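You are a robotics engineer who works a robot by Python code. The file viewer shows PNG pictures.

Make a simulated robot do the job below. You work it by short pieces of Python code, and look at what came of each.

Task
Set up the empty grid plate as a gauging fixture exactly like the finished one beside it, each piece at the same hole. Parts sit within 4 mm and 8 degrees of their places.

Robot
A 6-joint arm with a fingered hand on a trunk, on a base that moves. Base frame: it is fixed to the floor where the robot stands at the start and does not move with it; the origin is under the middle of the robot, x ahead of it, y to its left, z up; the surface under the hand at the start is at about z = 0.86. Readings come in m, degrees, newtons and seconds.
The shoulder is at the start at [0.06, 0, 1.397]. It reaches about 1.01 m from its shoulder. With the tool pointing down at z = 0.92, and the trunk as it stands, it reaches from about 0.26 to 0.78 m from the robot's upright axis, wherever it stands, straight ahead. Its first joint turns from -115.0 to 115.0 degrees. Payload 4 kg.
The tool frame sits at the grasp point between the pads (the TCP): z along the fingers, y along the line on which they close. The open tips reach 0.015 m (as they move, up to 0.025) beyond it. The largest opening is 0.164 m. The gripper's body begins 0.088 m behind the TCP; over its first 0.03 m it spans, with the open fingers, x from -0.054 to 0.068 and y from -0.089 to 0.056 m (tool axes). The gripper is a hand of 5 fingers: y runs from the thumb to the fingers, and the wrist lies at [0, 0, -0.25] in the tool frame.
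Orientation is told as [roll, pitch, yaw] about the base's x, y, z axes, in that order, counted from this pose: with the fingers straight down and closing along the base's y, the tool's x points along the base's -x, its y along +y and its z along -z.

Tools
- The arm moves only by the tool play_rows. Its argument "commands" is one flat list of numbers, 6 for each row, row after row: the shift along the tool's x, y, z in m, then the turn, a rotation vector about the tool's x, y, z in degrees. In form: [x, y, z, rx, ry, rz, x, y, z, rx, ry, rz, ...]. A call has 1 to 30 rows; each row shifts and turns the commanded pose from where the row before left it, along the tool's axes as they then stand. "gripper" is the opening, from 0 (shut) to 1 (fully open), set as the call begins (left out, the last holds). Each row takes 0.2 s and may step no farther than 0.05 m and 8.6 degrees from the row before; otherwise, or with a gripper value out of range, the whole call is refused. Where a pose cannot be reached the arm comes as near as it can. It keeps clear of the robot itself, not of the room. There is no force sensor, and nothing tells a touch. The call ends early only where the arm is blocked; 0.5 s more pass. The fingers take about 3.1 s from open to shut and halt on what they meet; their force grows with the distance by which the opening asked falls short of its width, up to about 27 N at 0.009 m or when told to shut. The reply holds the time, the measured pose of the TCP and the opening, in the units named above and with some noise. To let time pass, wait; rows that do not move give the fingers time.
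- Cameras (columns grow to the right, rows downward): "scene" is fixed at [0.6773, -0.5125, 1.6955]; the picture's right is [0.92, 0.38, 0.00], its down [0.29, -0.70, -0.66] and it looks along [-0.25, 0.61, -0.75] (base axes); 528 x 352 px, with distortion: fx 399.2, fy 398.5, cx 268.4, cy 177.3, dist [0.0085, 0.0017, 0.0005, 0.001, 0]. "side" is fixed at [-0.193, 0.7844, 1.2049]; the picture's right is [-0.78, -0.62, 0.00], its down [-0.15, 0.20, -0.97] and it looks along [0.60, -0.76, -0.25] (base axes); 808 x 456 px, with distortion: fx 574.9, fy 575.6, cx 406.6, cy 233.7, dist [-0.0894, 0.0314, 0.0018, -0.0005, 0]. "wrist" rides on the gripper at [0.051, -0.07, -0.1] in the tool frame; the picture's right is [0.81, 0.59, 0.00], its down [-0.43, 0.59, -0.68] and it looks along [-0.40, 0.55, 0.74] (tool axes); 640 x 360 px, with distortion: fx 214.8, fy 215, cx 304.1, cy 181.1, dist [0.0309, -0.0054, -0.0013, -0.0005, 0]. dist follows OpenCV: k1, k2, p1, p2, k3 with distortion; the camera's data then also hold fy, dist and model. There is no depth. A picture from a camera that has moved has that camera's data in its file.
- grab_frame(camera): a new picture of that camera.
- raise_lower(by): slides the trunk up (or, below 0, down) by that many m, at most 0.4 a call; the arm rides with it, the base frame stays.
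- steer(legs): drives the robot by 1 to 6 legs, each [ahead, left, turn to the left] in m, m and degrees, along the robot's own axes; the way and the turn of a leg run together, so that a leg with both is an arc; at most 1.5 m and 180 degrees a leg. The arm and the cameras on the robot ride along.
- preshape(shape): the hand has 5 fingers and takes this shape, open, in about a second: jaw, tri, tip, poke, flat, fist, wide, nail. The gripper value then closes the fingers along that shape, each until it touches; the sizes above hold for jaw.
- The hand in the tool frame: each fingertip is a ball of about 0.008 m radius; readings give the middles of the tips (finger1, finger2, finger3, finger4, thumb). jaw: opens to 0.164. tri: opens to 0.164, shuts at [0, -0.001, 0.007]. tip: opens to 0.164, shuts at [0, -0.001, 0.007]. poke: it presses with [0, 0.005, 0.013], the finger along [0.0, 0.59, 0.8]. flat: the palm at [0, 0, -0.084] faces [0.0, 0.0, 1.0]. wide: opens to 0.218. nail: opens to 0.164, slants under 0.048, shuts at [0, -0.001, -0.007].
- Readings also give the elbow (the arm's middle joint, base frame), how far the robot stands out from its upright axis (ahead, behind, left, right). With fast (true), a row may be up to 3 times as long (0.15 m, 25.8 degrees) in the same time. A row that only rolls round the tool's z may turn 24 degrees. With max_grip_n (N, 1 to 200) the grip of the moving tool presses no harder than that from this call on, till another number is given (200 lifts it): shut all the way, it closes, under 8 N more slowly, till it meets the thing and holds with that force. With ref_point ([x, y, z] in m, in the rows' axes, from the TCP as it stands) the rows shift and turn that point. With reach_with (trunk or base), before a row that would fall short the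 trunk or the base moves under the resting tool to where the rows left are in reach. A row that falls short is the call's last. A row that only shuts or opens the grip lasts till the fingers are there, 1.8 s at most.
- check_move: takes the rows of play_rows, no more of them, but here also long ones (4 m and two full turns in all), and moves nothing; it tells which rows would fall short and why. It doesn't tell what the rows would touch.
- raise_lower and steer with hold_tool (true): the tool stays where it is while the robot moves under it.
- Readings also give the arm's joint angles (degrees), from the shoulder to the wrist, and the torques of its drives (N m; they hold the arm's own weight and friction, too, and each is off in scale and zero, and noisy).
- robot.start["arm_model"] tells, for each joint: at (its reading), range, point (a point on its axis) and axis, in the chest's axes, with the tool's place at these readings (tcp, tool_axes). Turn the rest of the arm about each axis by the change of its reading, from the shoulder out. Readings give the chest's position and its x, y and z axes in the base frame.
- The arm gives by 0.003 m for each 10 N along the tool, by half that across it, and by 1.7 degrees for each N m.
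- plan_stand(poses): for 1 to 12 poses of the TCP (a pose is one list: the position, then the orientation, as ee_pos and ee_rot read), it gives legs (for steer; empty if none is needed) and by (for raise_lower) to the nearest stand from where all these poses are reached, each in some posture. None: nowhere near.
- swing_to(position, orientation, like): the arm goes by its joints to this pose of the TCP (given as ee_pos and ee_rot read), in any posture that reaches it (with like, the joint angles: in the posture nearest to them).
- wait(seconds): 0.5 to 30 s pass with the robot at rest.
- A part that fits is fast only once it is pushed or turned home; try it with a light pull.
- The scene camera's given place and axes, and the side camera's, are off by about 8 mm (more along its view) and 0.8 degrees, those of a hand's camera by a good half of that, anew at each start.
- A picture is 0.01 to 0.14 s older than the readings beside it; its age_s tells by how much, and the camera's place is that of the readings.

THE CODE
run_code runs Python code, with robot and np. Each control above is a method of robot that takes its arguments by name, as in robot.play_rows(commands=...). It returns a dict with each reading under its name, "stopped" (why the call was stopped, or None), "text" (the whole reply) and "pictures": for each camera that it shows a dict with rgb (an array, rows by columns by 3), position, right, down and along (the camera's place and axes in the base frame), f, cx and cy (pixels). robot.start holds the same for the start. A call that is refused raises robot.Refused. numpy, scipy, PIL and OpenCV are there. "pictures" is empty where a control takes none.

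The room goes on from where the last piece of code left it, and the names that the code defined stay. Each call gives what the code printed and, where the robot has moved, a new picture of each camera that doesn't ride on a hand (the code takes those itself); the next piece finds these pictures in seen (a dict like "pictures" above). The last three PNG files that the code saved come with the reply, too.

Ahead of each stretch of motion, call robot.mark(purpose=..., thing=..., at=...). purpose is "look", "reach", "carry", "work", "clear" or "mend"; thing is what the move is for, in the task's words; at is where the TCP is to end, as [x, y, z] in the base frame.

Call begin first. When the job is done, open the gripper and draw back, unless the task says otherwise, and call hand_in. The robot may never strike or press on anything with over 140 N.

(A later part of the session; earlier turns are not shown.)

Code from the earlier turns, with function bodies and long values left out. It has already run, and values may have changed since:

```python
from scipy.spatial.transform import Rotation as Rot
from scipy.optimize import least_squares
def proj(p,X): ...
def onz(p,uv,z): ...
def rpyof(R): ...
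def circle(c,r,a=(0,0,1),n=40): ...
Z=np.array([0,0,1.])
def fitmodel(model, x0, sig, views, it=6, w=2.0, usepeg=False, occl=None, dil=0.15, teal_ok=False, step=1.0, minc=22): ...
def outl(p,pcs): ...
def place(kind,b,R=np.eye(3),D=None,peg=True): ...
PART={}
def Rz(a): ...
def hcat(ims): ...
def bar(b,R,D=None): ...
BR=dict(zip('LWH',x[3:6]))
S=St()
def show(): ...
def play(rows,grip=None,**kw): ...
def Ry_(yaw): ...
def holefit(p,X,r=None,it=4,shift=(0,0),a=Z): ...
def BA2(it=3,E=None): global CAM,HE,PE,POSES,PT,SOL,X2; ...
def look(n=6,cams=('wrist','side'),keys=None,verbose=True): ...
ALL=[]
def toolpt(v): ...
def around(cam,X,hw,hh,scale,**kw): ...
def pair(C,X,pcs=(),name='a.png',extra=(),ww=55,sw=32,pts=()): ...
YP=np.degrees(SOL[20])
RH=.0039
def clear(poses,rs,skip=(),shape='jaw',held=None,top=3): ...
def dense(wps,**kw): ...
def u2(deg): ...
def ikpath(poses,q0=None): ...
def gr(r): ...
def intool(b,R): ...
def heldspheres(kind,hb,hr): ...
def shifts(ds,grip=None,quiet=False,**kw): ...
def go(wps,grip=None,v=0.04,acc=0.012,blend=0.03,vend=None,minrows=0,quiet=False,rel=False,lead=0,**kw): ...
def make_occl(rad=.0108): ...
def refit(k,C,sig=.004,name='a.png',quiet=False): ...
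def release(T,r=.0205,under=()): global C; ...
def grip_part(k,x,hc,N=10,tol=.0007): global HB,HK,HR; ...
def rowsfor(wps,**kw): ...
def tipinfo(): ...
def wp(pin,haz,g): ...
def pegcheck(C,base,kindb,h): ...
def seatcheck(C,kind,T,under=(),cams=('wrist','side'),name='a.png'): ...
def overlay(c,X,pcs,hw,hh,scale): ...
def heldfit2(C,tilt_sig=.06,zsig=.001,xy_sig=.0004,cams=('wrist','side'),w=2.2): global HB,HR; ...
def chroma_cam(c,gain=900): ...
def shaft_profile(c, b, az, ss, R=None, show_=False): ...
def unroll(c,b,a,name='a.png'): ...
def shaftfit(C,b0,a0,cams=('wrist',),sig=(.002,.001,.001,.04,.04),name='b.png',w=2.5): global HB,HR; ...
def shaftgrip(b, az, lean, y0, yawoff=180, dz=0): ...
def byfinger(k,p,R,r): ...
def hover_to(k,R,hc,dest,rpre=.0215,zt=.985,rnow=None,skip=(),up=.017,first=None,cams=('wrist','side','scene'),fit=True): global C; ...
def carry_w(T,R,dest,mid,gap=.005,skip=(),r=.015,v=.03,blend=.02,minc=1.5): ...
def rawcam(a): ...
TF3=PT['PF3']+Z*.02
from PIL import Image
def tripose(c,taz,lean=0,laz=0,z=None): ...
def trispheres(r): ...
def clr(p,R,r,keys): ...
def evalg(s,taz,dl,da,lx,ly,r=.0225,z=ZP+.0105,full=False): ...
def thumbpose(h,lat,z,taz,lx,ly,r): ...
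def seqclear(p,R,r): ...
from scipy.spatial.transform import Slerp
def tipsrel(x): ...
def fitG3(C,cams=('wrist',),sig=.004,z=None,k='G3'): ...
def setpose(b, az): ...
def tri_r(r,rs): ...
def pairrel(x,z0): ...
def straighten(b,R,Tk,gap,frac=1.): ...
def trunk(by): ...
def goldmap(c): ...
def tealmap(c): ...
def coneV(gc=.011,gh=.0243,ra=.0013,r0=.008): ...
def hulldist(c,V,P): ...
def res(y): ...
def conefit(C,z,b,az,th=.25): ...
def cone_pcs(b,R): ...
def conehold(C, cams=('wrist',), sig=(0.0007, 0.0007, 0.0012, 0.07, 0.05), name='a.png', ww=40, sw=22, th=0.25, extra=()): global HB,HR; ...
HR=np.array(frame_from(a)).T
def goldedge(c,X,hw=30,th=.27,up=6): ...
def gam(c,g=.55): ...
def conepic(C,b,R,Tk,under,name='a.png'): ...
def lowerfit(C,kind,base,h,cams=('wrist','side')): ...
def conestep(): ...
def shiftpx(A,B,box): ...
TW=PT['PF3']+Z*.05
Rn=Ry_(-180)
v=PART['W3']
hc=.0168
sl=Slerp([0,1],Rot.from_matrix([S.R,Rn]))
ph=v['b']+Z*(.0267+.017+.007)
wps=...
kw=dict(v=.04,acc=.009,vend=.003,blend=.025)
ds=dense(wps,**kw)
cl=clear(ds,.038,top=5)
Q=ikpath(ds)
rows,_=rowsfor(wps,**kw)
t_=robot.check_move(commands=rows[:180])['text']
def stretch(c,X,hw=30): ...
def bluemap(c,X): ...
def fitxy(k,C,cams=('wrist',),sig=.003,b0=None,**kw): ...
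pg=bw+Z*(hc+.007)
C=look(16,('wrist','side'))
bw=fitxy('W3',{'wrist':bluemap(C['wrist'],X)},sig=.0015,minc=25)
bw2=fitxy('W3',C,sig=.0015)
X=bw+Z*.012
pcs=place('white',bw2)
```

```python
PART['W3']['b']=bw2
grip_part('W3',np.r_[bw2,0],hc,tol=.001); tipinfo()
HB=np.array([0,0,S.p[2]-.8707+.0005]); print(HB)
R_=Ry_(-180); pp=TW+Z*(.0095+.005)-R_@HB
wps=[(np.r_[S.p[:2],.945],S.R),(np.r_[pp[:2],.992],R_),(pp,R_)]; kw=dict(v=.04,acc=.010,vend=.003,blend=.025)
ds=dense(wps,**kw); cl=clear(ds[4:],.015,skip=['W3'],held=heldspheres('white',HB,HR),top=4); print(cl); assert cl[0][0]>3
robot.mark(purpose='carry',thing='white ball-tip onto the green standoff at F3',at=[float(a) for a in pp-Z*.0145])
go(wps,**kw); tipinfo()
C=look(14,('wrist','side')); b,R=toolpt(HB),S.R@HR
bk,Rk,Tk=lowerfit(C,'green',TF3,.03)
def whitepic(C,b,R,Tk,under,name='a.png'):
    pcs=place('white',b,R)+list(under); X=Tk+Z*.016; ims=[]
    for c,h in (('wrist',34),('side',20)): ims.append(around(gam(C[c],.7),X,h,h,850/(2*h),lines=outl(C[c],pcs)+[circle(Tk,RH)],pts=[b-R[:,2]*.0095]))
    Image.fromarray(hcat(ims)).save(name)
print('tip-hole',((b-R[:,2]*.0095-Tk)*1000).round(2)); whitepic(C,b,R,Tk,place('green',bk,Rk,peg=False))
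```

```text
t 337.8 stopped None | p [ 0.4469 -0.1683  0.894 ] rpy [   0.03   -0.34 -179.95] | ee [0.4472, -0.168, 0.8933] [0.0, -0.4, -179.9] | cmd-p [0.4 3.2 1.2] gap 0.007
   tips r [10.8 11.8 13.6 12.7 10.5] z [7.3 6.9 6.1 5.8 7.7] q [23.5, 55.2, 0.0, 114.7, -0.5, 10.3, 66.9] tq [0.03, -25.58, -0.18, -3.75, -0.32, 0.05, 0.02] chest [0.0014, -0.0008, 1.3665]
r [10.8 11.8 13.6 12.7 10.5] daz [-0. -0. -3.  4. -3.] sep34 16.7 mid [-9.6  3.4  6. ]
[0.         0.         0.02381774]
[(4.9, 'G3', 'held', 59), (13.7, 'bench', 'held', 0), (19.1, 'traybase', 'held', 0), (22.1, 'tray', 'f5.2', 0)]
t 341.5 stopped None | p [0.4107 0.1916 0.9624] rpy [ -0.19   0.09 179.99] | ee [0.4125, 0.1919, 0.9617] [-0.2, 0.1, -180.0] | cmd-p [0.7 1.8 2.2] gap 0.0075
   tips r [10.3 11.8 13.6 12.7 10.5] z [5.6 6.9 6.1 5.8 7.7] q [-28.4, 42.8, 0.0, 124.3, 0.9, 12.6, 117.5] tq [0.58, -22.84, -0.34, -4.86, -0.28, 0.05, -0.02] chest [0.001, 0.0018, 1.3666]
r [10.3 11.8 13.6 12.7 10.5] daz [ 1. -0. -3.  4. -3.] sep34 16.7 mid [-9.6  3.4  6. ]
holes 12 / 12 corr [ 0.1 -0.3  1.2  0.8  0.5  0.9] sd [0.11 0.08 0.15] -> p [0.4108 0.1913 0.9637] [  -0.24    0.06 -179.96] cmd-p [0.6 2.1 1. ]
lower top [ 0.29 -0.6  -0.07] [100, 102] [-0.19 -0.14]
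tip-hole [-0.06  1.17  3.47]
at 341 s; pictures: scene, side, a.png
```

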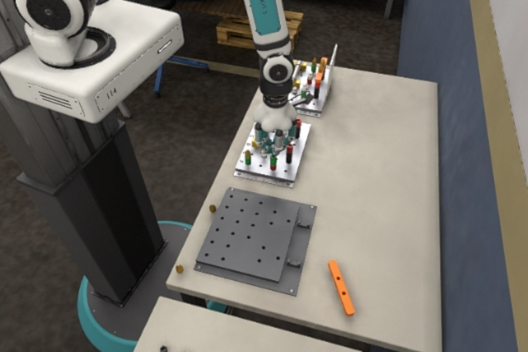

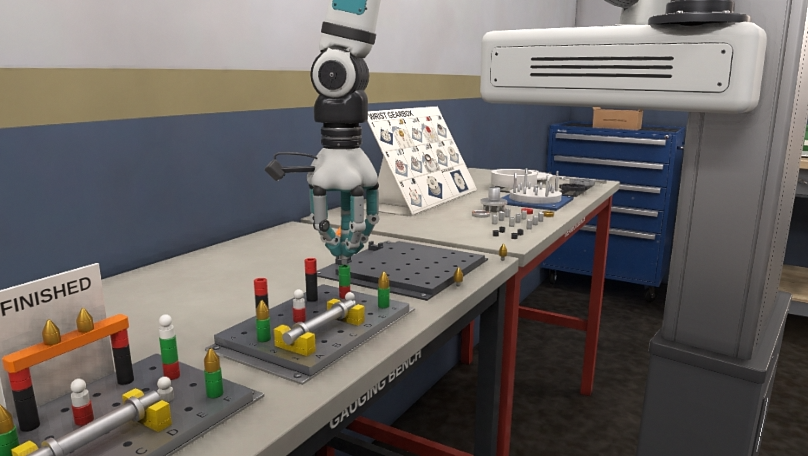

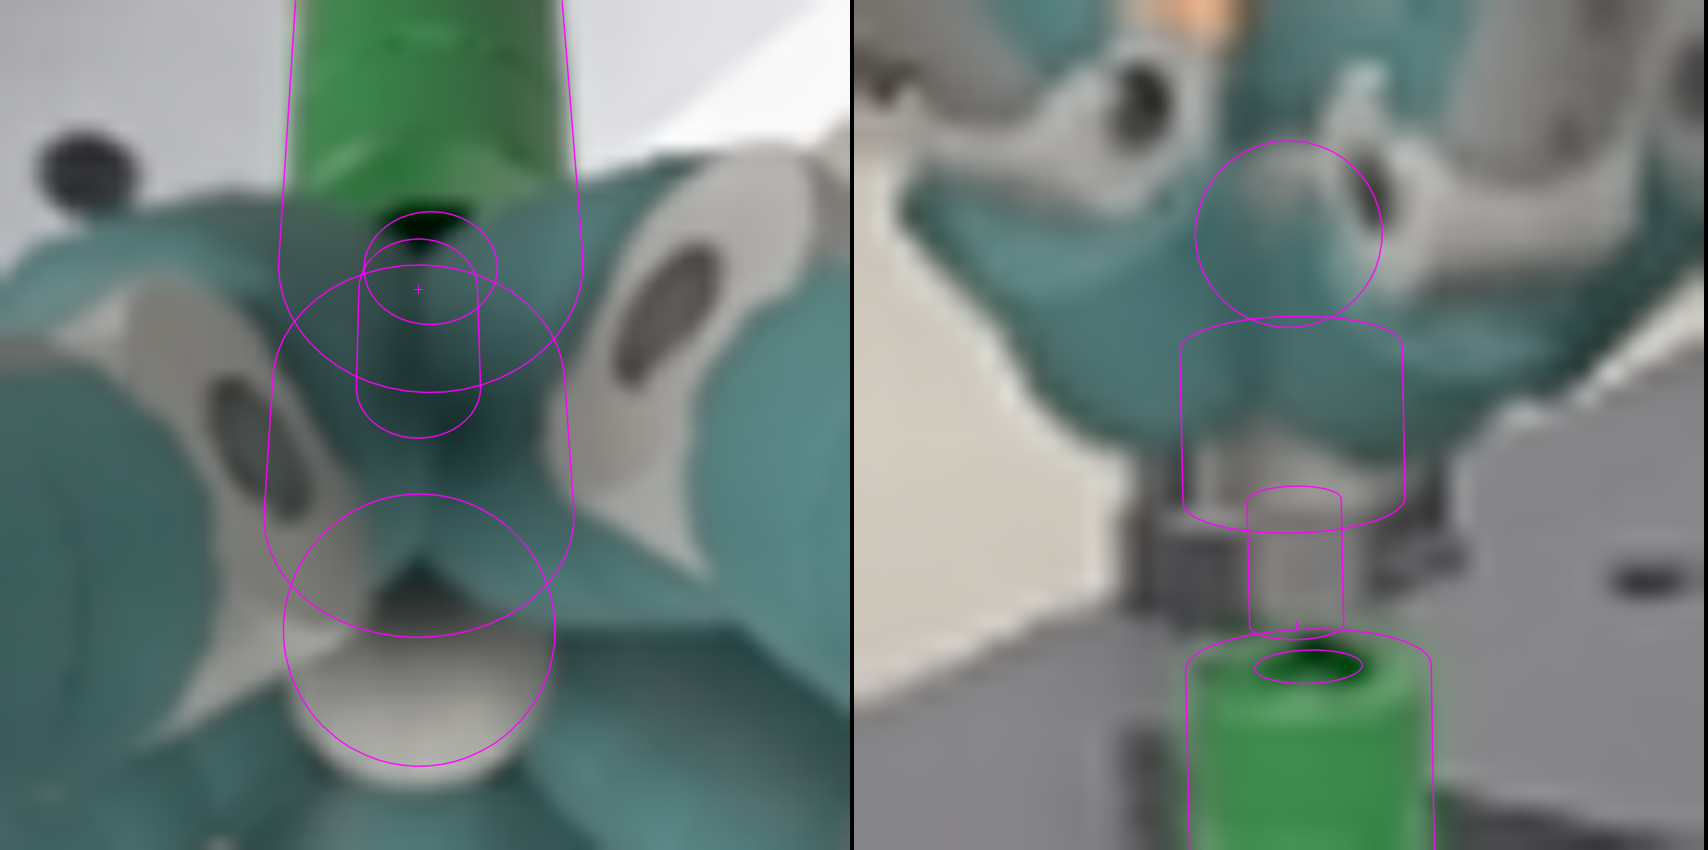

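```python
HB=HB+S.R.T@np.array([-.00055,-.0006,.0005]); A0=ALL[-1]
robot.mark(purpose='work',thing='seat the white ball-tip in the green standoff at F3',at=[float(a) for a in S.p-Z*.013])
shifts([[.0005,-.0006,-.0015],[0,0,-.0015],[0,0,-.0015],[0,0,-.0012]]); tipinfo()
C=look(14,('wrist','side')); b,R=toolpt(HB),S.R@HR
bk,Rk,Tk=lowerfit(C,'green',TF3,.03)
print('tip-hole',((b-R[:,2]*.0095-Tk)*1000).round(2),((b-R[:,2]*.0095-TW)*1000).round(2)); whitepic(C,b,R,Tk,place('green',bk,Rk,peg=False))
q=proj(C['wrist'],b+R[:,2]*.02)[0].astype(int); print('ball moved px',shiftpx(A0,ALL[-1],(q[1]+2,q[1]+16,q[0]-10,q[0]+10)))
```

```text
t 342.5 stopped None | p [0.412  0.1905 0.9578] rpy [ -0.2    0.09 179.99] | ee [0.412, 0.1912, 0.9562] [-0.2, 0.1, -180.0] | cmd-p [-0.2  2.3  1.1] gap 0.0075
   tips r [10.3 11.8 13.6 12.7 10.5] z [5.6 6.9 6.1 5.8 7.7] q [-28.2, 43.6, 0.0, 123.8, 0.9, 12.2, 117.2] tq [-0.04, -23.03, 0.01, -4.54, -0.37, -0.01, 0.06] chest [0.0011, 0.0018, 1.3666]
r [10.3 11.8 13.6 12.7 10.5] daz [ 1. -0. -3.  4. -3.] sep34 16.7 mid [-9.6  3.4  6. ]
holes 12 / 12 corr [ 0.2 -0.3  0.9  0.6  0.7  1.2] sd [0.11 0.07 0.14] -> p [0.4122 0.1902 0.9587] [  -0.24    0.05 -179.94] cmd-p [-0.3  2.5  0.2]
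lower top [ 0.19 -0.51 -0.07] [82, 101] [-0.21 -0.16]
tip-hole [ 0.9  -0.59 -0.94] [ 1.09 -1.1  -1.01]
ball moved px (array([0., 0.]), np.float32(0.99930096))
at 343 s; pictures: scene, side, a.png
```

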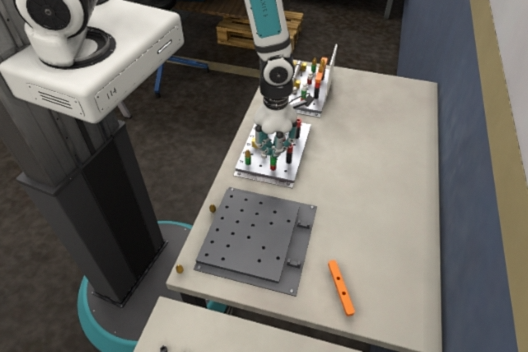

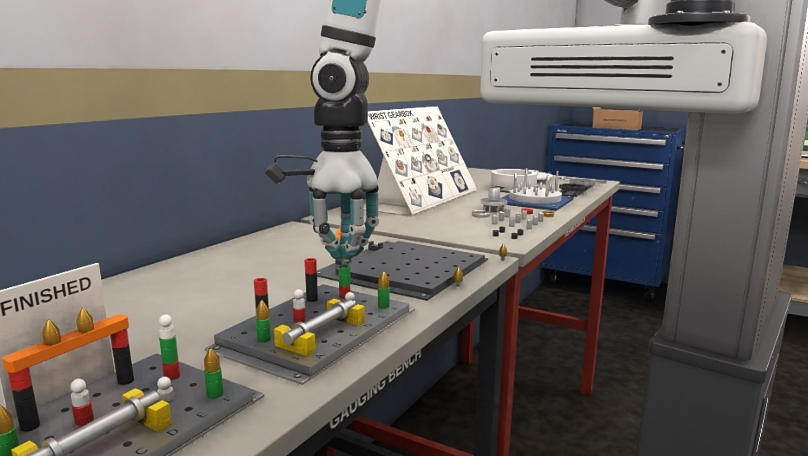

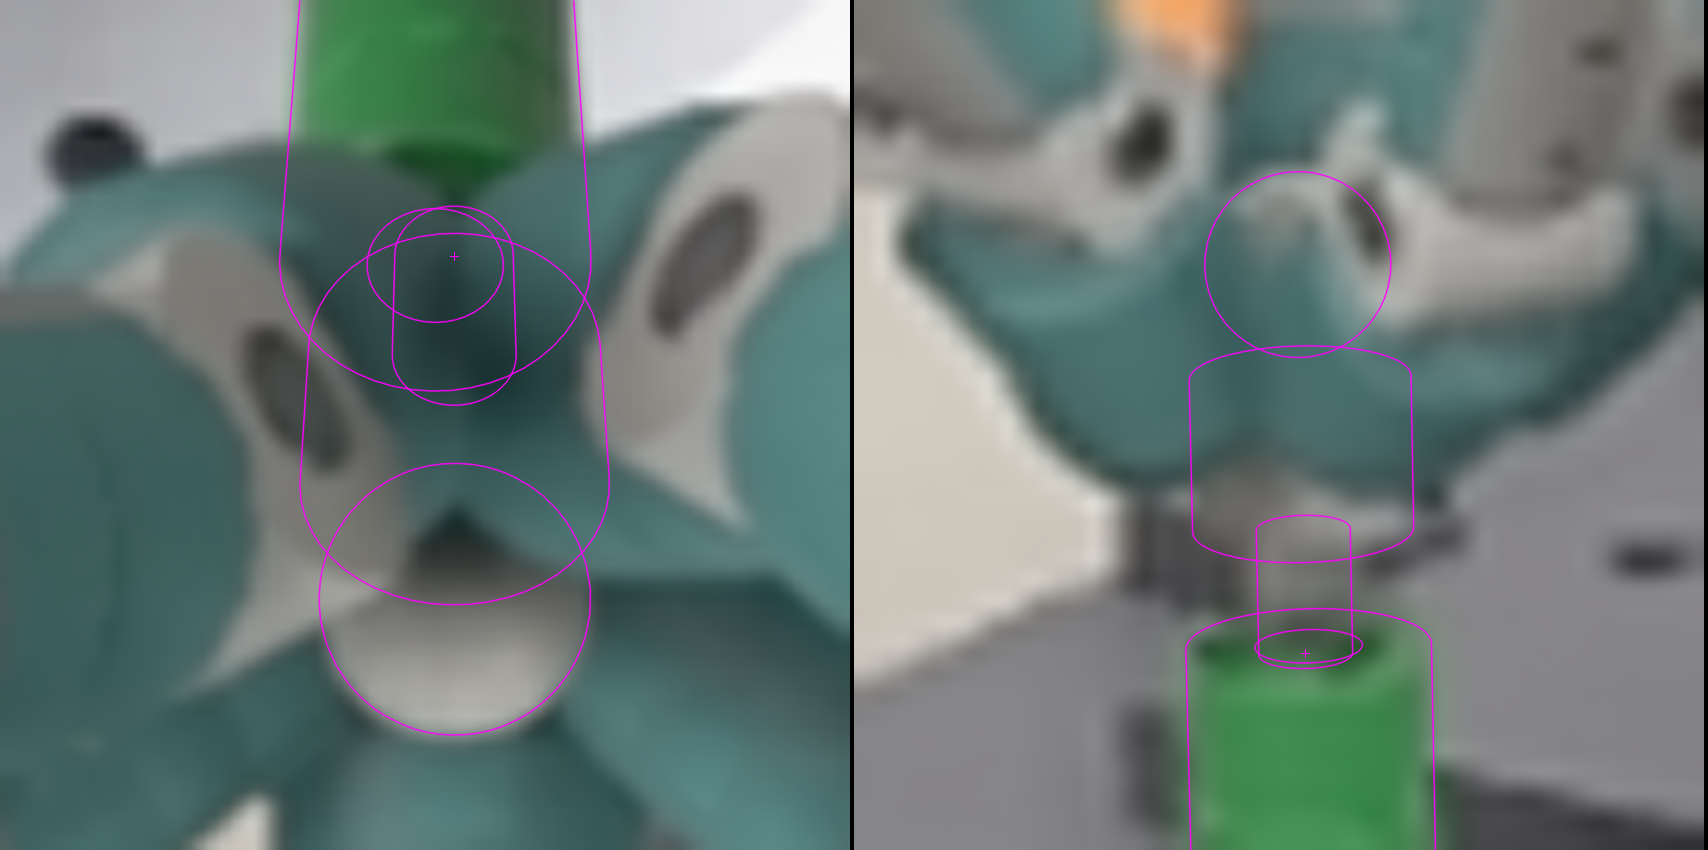

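```python
A0=ALL[-1]
shifts([[-.0007,.0006,0],[0,0,-.001],[0,0,-.0012]]); tipinfo()
C=look(14,('wrist','side')); b,R=toolpt(HB),S.R@HR
bk,Rk,Tk=lowerfit(C,'green',TF3,.03)
print('tip-hole',((b-R[:,2]*.0095-Tk)*1000).round(2),((b-R[:,2]*.0095-TW)*1000).round(2)); whitepic(C,b,R,Tk,place('green',bk,Rk,peg=False))
q=proj(C['wrist'],b+R[:,2]*.02)[0].astype(int); print('ball moved px',shiftpx(A0,ALL[-1],(q[1]+2,q[1]+16,q[0]-10,q[0]+10)))
```

```text
t 343.3 stopped None | p [0.4112 0.1918 0.9561] rpy [ -0.23   0.08 179.96] | ee [0.4114, 0.1918, 0.9555] [-0.2, 0.1, -180.0] | cmd-p [0.  1.5 0.7] gap 0.0075
   tips r [10.3 11.8 13.6 12.7 10.5] z [5.6 6.9 6.1 5.8 7.7] q [-28.3, 44.0, 0.0, 123.8, 0.9, 12.0, 117.4] tq [0.14, -23.62, -0.01, -4.43, -0.32, 0.02, -0.01] chest [0.0012, 0.0018, 1.3666]
r [10.3 11.8 13.6 12.7 10.5] daz [ 1. -0. -3.  4. -3.] sep34 16.7 mid [-9.6  3.4  6. ]
holes 12 / 12 corr [ 0.4 -0.7  0.8  0.6  0.3  1.4] sd [0.1  0.07 0.15] -> p [0.4115 0.1912 0.9569] [  -0.26    0.06 -179.96] cmd-p [-0.3  2.2 -0.2]
lower top [ 0.09 -0.31  0.49] [84, 96] [-0.15 -0.08]
tip-hole [ 0.3   0.14 -3.34] [ 0.39 -0.17 -2.85]
ball moved px (array([0., 0.]), np.float32(0.99936265))
at 343 s; pictures: scene, side, a.png
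```

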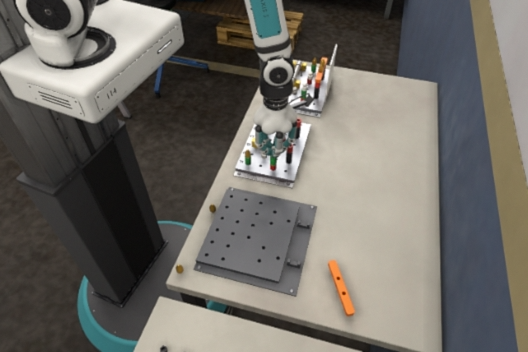

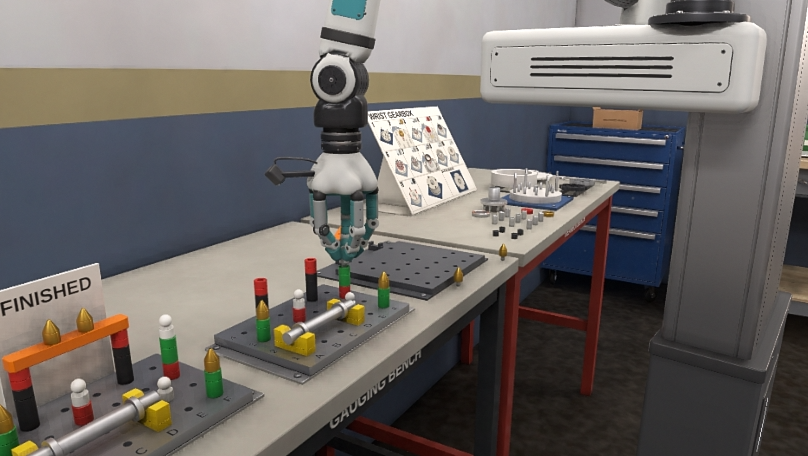

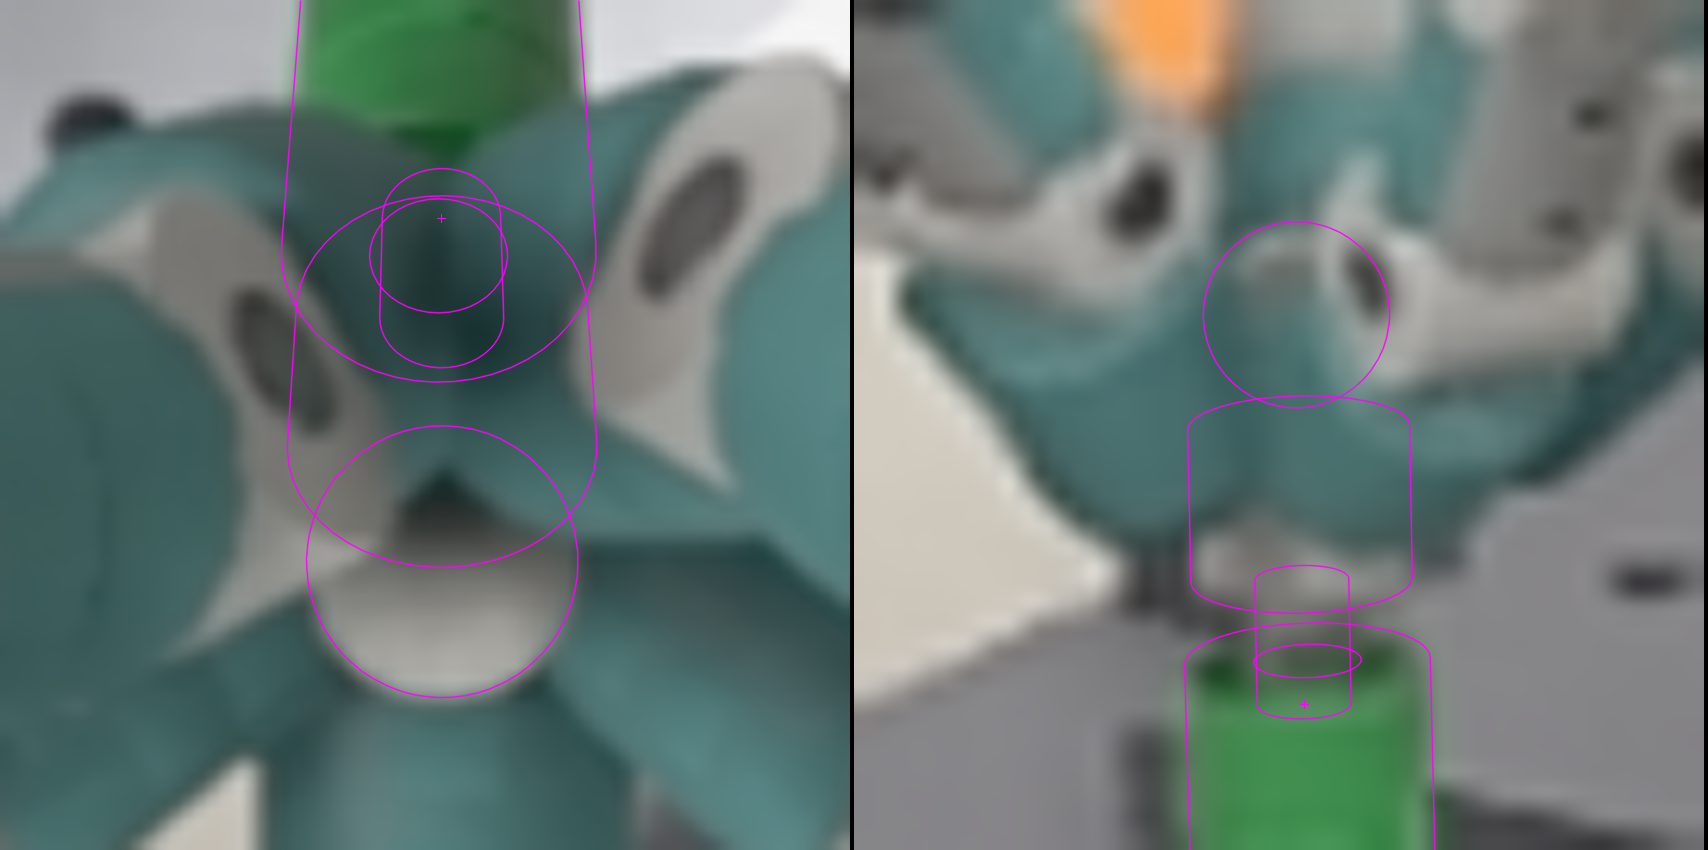

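```python
shifts([[0,0,-.0032],[0,0,-.003]])
b,R=release(TW,.0205,place('green',TF3))
```

```text
t 344.1 stopped None | p [0.4101 0.1904 0.9499] rpy [ -0.16   0.11 179.98] | ee [0.4102, 0.1905, 0.9495] [-0.2, 0.1, -180.0] | cmd-p [1.  2.9 0.7] gap 0.0075
   tips r [10.3 11.8 13.6 12.7 10.5] z [5.6 6.9 6.1 5.8 7.7] q [-28.4, 45.1, 0.0, 123.3, 0.9, 11.3, 117.4] tq [-0.16, -23.25, 0.02, -3.8, -0.41, 0.08, 0.11] chest [0.0011, 0.0018, 1.3666]
t 345.6 stopped None | p [0.4101 0.1905 0.9498] rpy [ -0.16   0.12 179.98] | ee [0.4102, 0.1906, 0.9494] [-0.2, 0.1, -180.0] | cmd-p [1.  2.8 0.8] gap 0.0254
   tips r [19.4 20.8 21.6 21.  21.2] z [7.1 6.6 6.6 5.7 6.4] q [-28.4, 45.1, 0.0, 123.3, 1.0, 11.3, 117.3] tq [-0.05, -23.81, 0.0, -4.07, -0.34, 0.08, 0.03] chest [0.0011, 0.0018, 1.3666]
holes 10 / 10 corr [1.  0.6 0.1 1.7 0.9 1.5] sd [0.09 0.06 0.17] -> p [0.4111 0.1911 0.9499] [  -0.26    0.07 -179.93] cmd-p [0.  2.3 0.7]
seat error [ 0.34 -0.33 -0.29] tilt [-1.1  0.8] [45, 17]
at 346 s; pictures: scene, side, c.png
```

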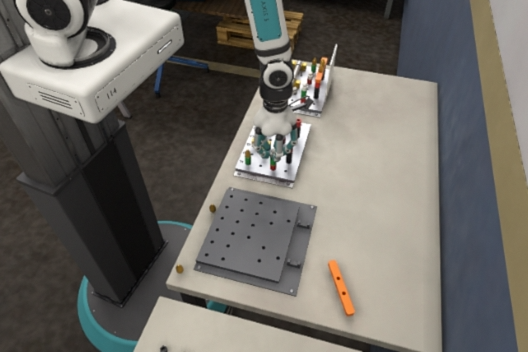

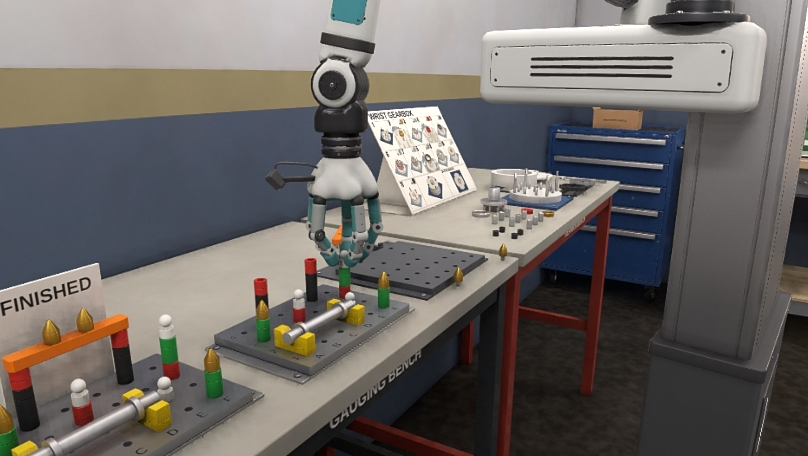

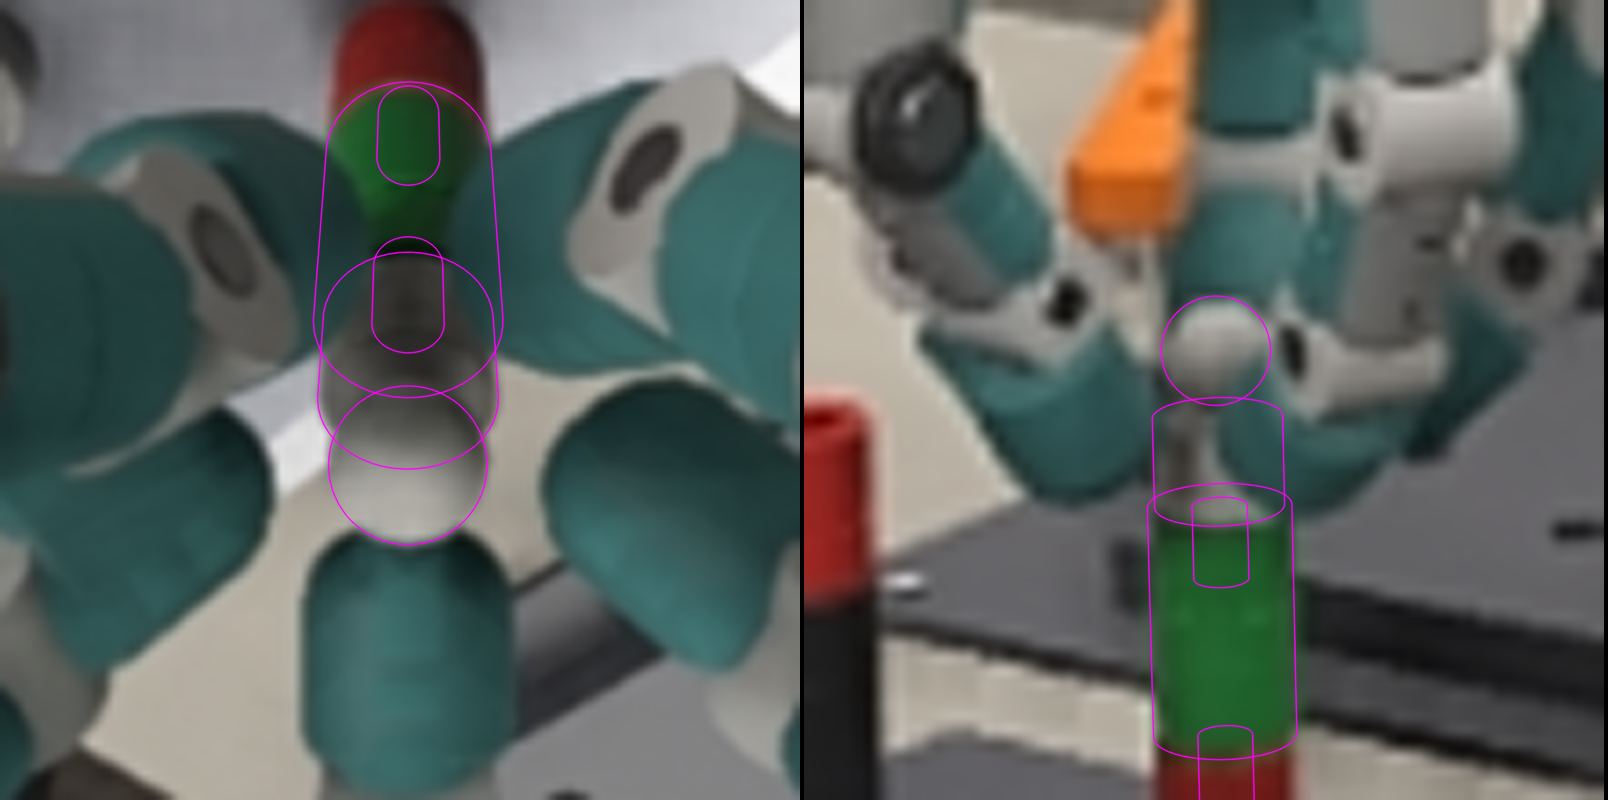

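```python
print(BR)
v=PART['BAR']; print(v)
def barpose(b,az,y0=.0076,hz=.0065):
    R=Ry_(np.degrees(az)-180); return b+Z*hz-R@np.array([0,y0,.007]),R
pg,Rg=barpose(v['b'],v['az']); print(pg,rpyof(Rg),byfinger('BAR',pg,Rg,.042),byfinger('BAR',pg,Rg,.0304),clear([(pg,Rg)],.042,skip=['BAR']))
TB=(PT['PB4']+PT['PE4'])/2+Z*.0645; azB=np.radians(YP+90); pp,RP_=barpose(TB,azB); print(pp,rpyof(RP_),clear([(pp,RP_)],[.03,.03,.03,.03,.01],skip=['BAR']),clear([(pp,RP_)],.042,skip=['BAR']))
```

```text
{'L': np.float64(0.06372392146073338), 'W': np.float64(0.0083179282258437), 'H': np.float64(0.012960209540792337)}
{'kind': 'bar', 'b': array([ 0.68348435, -0.07418169,  0.87096263]), 'az': np.float64(2.1990483402867125)}
[ 0.67733552 -0.07864845  0.88446263] [  0.           0.         -54.00381116] [2.7, 9.1, 9.1, 2.7, 32.6] [-0.8, -0.2, -0.2, -0.8, 21.0] [(6.8, 'bench', 'f1.2', 0), (33.7, 'traybase', 'f5.2', 0), (36.6, 'cradle2', 'f1.2', 0)]
[0.4260961  0.28388914 0.95493436] [  0.           0.         -81.94107939] [(11.7, 'R2', 'f4.2', 0), (11.7, 'R4', 'f1.2', 0), (21.6, 'W1', 'f1.2', 0)] [(7.4, 'R2', 'f4.2', 0), (7.4, 'R4', 'f1.2', 0), (21.2, 'K1', 'f1.2', 0)]
at 346 s; pictures: none, as the robot has not moved
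```

```python
wps=[(np.r_[S.p[:2]+[.002,-.004],.992],S.R),(np.r_[pg[:2],.965],Rg),(pg+Z*.032,Rg)]; kw=dict(v=.04,acc=.012,vend=.003,blend=.025)
ds=dense(wps,**kw); cl=min(clear([ds[max(i-5,0)]],min(.0205+.026*i*.05,.044),top=1)[0] for i in range(len(ds))); print(len(ds)//4,cl,clear(ds,.0205,top=3),clear(ds[8:],.044,top=3))
rows,_=rowsfor(wps,**kw); t_=robot.check_move(commands=rows[:180])['text']; print(t_[:40]); Q=ikpath(ds); print(Q[-1].round(1))
assert cl[0]>2 and t_.startswith('every row')
robot.mark(purpose='reach',thing='orange bar',at=[float(a) for a in pg])
go(wps,grip=gr(.044),**kw); tipinfo()
C=look(10,('wrist','side','scene'))
def fitbar(C,cams=('wrist',),sig=.003):
    v=PART['BAR']; x0=np.r_[v['b'][:2],v['az']]
    y,inf=fitmodel(lambda y:bar(np.r_[y[:2],v['b'][2]],Rz(y[2])),x0,[sig,sig,.04],[C[c] for c in cams],w=2.2,step=.7,it=9,teal_ok=True,occl=make_occl(),minc=18)
    b=np.r_[y[:2],v['b'][2]]; print('bar',b.round(4),np.degrees(y[2]).round(2),inf['n'],np.round(inf['dil'],2),inf['med'],'in tool',((b-S.p)@S.R*1000).round(1)); return b,y[2]
bb,ab=fitbar(C); pair(C,bb+Z*.005,bar(bb,Rz(ab)),ww=130,sw=36)
```

```text
22 (4.6, 'W3', 'f4.2', 0) [(4.4, 'W3', 'f4.2', 1), (12.8, 'G3', 'f4.2', 0), (15.9, 'R2', 'f1.2', 0)] [(19.1, 'BAR', 'f1.2', 79), (25.9, 'W3', 'f5.2', 8), (30.5, 'R2', 'f5.2', 0)]
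every row is in reach
fingertips at the 
[  7.3  68.5  73.3   0.   38.2 -43.3   0. ]
t 350.3 stopped None | p [ 0.6768 -0.078   0.9168] rpy [  0.09  -0.24 -54.38] | ee [0.6766, -0.0774, 0.9168] [0.1, -0.3, -54.4] | cmd-p [ 1.4  1.9 -1. ] gap 0.072
   tips r [42.7 44.3 43.3 43.9 43.4] z [6.5 6.2 6.5 5.6 5.1] q [7.3, 67.7, 0.0, 74.7, 0.0, 37.3, -43.0] tq [-0.16, -34.23, 0.02, -8.61, -0.37, 0.09, 0.08] chest [0.0031, 0.0007, 1.367]
r [42.7 44.3 43.3 43.9 43.4] daz [ 1.  1. -1. -1.  0.] sep34 51.3 mid [-33.4  11.2   6. ]
holes 0 / 0 corr [0. 0. 0. 0. 0. 0.] sd [0.6 0.6 0.6] -> p [ 0.6768 -0.078   0.9168] [  0.09  -0.24 -54.38] cmd-p [ 1.4  1.9 -1. ]
bar [ 0.6816 -0.0725  0.871 ] 125.7 [325] [0.09] 0.03108759946618196 in tool [ 1.8  7.  45.9]
at 350 s; pictures: scene, side, a.png
```

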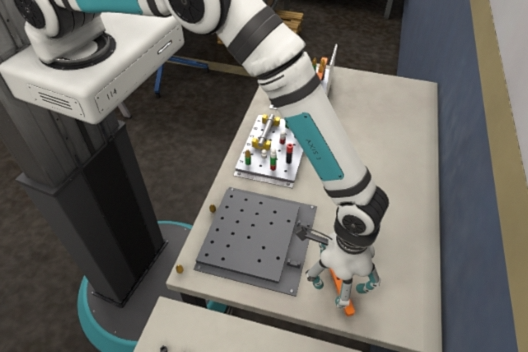

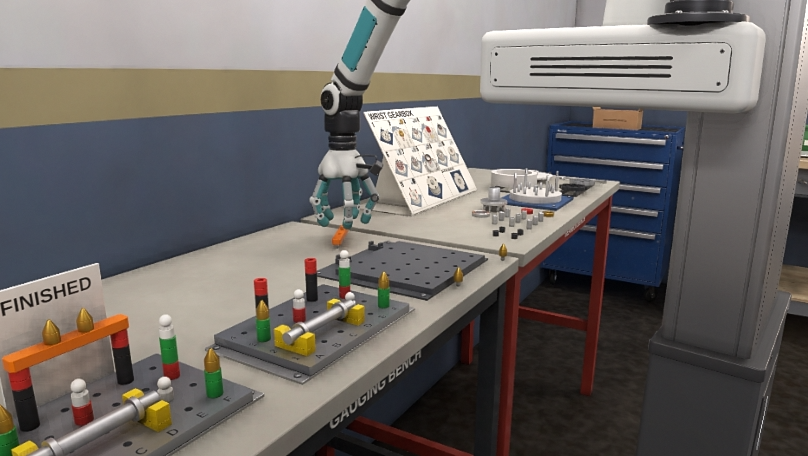

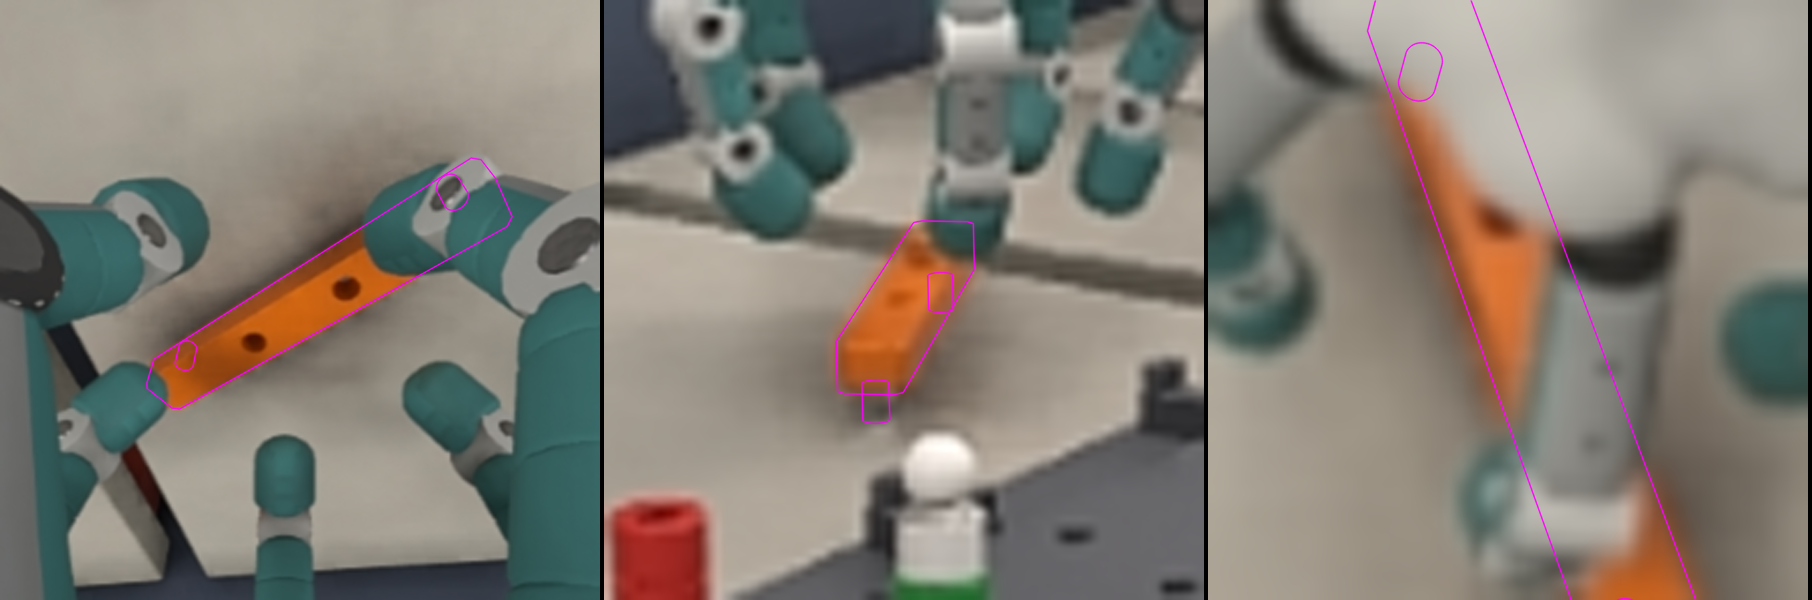

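```python
def barholes(c,b,R):
    o=[]
    for s in (1,-1):
        X=b+R@np.array([s*.018,0,BR['H']]); hf=holefit(c,X,.004,a=R[:,2]); o.append(None if hf is None else hf[0])
    return o
hs=barholes(C['wrist'],bb,Rz(ab)); print(hs)
Hw=np.array([onz(C['wrist'],np.array([h]),bb[2]+BR['H'])[0] for h in hs]); print(Hw.round(4),np.linalg.norm(Hw[0]-Hw[1]),((Hw.mean(0)-bb)@Rz(ab)*1000).round(2))
bb=bb+u2(np.degrees(ab))*((Hw.mean(0)-bb)@u2(np.degrees(ab))); PART['BAR'].update(b=bb,az=ab)
pg,Rg=barpose(bb,ab,y0=.0082)
go([(pg+Z*.02,Rg),(pg,Rg)],v=.011,acc=.004,vend=.003,blend=.006,rel=True); tipinfo()
C=look(10,('wrist','side')); bb,ab=fitbar(C,sig=.0015); PART['BAR'].update(b=bb,az=ab)
print(((np.array([toolpt(t) for t in S.tips])-bb)@Rz(ab)*1000).round(1))
pair(C,bb+Z*.005,bar(bb,Rz(ab)),ww=130,sw=36)
```

```text
[array([333.83934221, 142.87503394]), array([293.78764509, 165.95399608])]
[[ 0.6719 -0.0593  0.8839]
 [ 0.6924 -0.0882  0.8839]] 0.035426778522797325 [-1.33  0.25 12.96]
t 351.9 stopped None | p [ 0.6768 -0.079   0.8843] rpy [  0.2    0.32 -53.83] | ee [0.6766, -0.0782, 0.8835] [0.2, 0.3, -53.8] | cmd-p [ 0.   2.5 -0.8] gap 0.072
   tips r [42.7 44.3 43.3 43.9 43.4] z [6.5 6.2 6.5 5.6 5.1] q [7.5, 72.3, 0.0, 71.2, 0.7, 36.5, -44.2] tq [-0.37, -33.54, 0.0, -8.98, -0.38, 0.16, 0.14] chest [0.0031, 0.0007, 1.367]
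r [42.7 44.3 43.3 43.9 43.4] daz [ 1.  1. -1. -1.  0.] sep34 51.3 mid [-33.4  11.2   6. ]
holes 0 / 0 corr [0. 0. 0. 0. 0. 0.] sd [0.6 0.6 0.6] -> p [ 0.6768 -0.079   0.8843] [  0.2    0.32 -53.83] cmd-p [ 0.   2.5 -0.8]
bar [ 0.6819 -0.0733  0.871 ] 125.65 [411] [0.08] 0.07294494108417346 in tool [ 1.5  7.4 13.4]
[[ 39.1  20.5   7. ]
 [ 24.1 -28.6   7.4]
 [-26.2 -28.2   6.8]
 [-43.6  20.    7.5]
 [ -2.   50.8   8.1]]
at 352 s; pictures: scene, side, a.png
```

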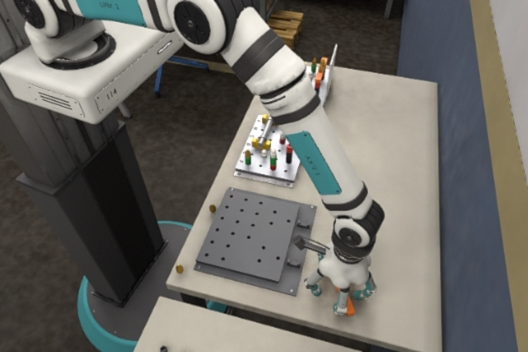

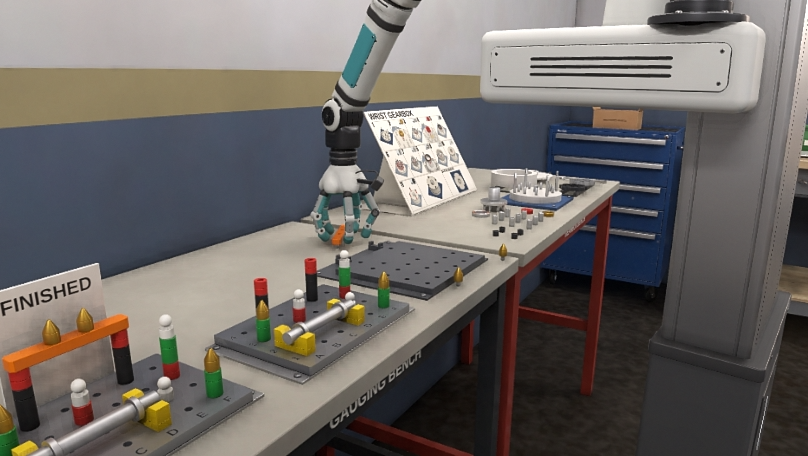

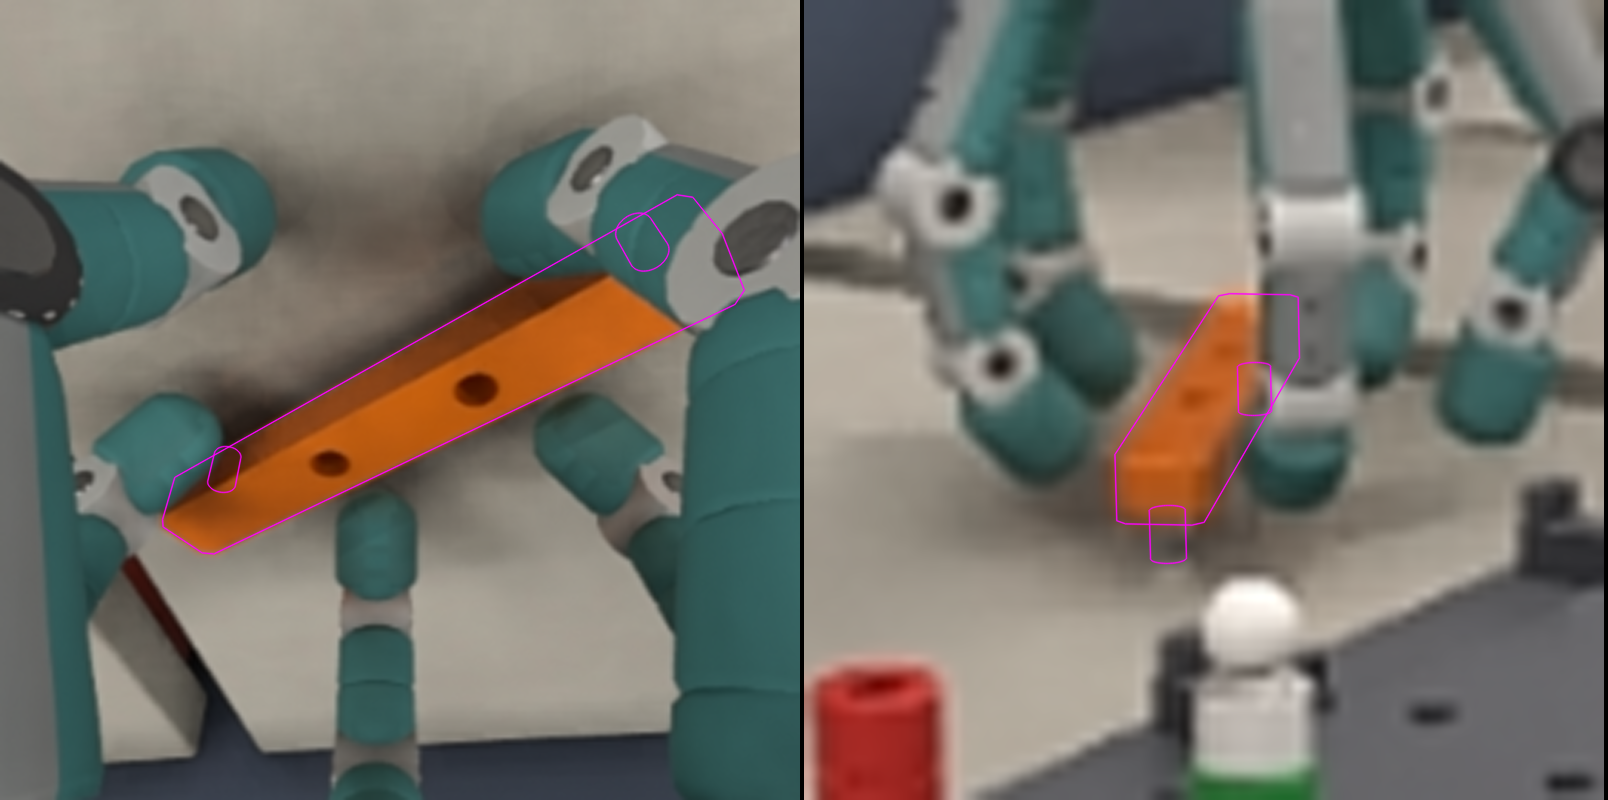

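```python
play([0.]*6,grip=0.0,max_grip_n=10); show(); tipinfo()
HK='BAR'; HB,HR=intool(bb,Rz(ab))
def barhold(C,cams=('wrist','side'),sig=(.002,.002,.001,.05,.03,.03),name='a.png',extra=(),ww=130,sw=36,holes=True):
    global HB,HR
    b0,R0=toolpt(HB),S.R@HR; views=[C[c] for c in cams]
    def pose(y): return b0+R0@y[:3],R0@Rot.from_rotvec(y[3:]).as_matrix()
    m=lambda y:bar(*pose(y))
    y,inf=fitmodel(m,np.zeros(6),np.array(sig),views,w=2.2,it=7,step=.7,teal_ok=False,occl=make_occl(.0115),minc=16)
    hs=barholes(C['wrist'],*pose(y)) if holes else [None,None]
    def res(y):
        b,R=pose(y); r=[y/sig]; pc=m(y)
        for s,h in zip((1,-1),hs):
            if h is not None: r.append((proj(C['wrist'],b+R@np.array([s*.018,0,BR['H']]))[0]-h)/.12)
        for vi,pi,i0,i1,f_,q,n in inf['E']:
            V=pc[pi][1]; r.append((((proj(views[vi],V[i0]*(1-f_[:,None])+V[i1]*f_[:,None])-q)*n).sum(1)+inf['dil'][vi])/.8)
        return np.concatenate(r)
    s=least_squares(res,y,x_scale=sig,loss='soft_l1'); y=s.x; sd=np.sqrt(np.diag(np.linalg.inv(s.jac.T@s.jac)))
    b,R=pose(y); HB,HR=intool(b,R)
    print('bar change',(y[:3]*1000).round(2),np.degrees(y[3:]).round(2),'sd',(sd[:3]*1000).round(2),np.degrees(sd[3:]).round(2),inf['n'],[h is not None for h in hs],'| in tool',(HB*1000).round(1),'up',R[:,2].round(3),'az %.2f'%np.degrees(np.arctan2(R[1,0],R[0,0])))
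    if name: pair({c:C[c] for c in ('wrist','side')},b+Z*.003,bar(b,R)+list(extra),name,ww=ww,sw=sw,pts=[b+R@np.array([s*.018,0,BR['H']]) for s in(1,-1)])
    return b,R
C=look(10,('wrist','side')); b,R=barhold(C,cams=('wrist',),sig=(.002,.002,.0004,.06,.01,.03))
print(((np.array([toolpt(t) for t in S.tips])-b)@R*1000).round(1))
```

```text
t 355.2 stopped None | p [ 0.6767 -0.0788  0.8853] rpy [  0.18   0.37 -53.86] | ee [0.677, -0.0785, 0.8852] [0.2, 0.3, -53.8] | cmd-p [ 0.1  2.3 -1.8] gap 0.0055
   tips r [11.7 31.1 31.2 13.8  6.1] z [12.7  7.5  6.9  8.7  8.7] q [7.5, 72.2, 0.0, 71.2, 0.7, 36.6, -44.2] tq [-0.59, -32.55, -0.14, -8.5, -0.34, -0.01, 0.07] chest [0.0029, 0.0006, 1.367]
r [11.7 31.1 31.2 13.8  6.1] daz [-8.  2. -3.  4. -6.] sep34 31.8 mid [-14.8  10.6   7.8]
holes 0 / 0 corr [0. 0. 0. 0. 0. 0.] sd [0.6 0.6 0.6] -> p [ 0.6767 -0.0788  0.8853] [  0.18   0.37 -53.86] cmd-p [ 0.1  2.3 -1.8]
bar change [-3.15 -3.69 -1.43] [-3.22  1.02 -0.88] sd [0.05 0.24 0.13] [1.24 0.43 0.37] [230] [False, True] | in tool [-1.9 11.  15.8] up [-0.056 -0.018  0.998] az 124.73
[[ 11.9  16.2   4.2]
 [ 19.4 -14.8   8. ]
 [-14.8 -16.1   7.7]
 [-11.5  15.5   7.7]
 [  0.7  16.7   8. ]]
at 355 s; pictures: scene, side, a.png
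```

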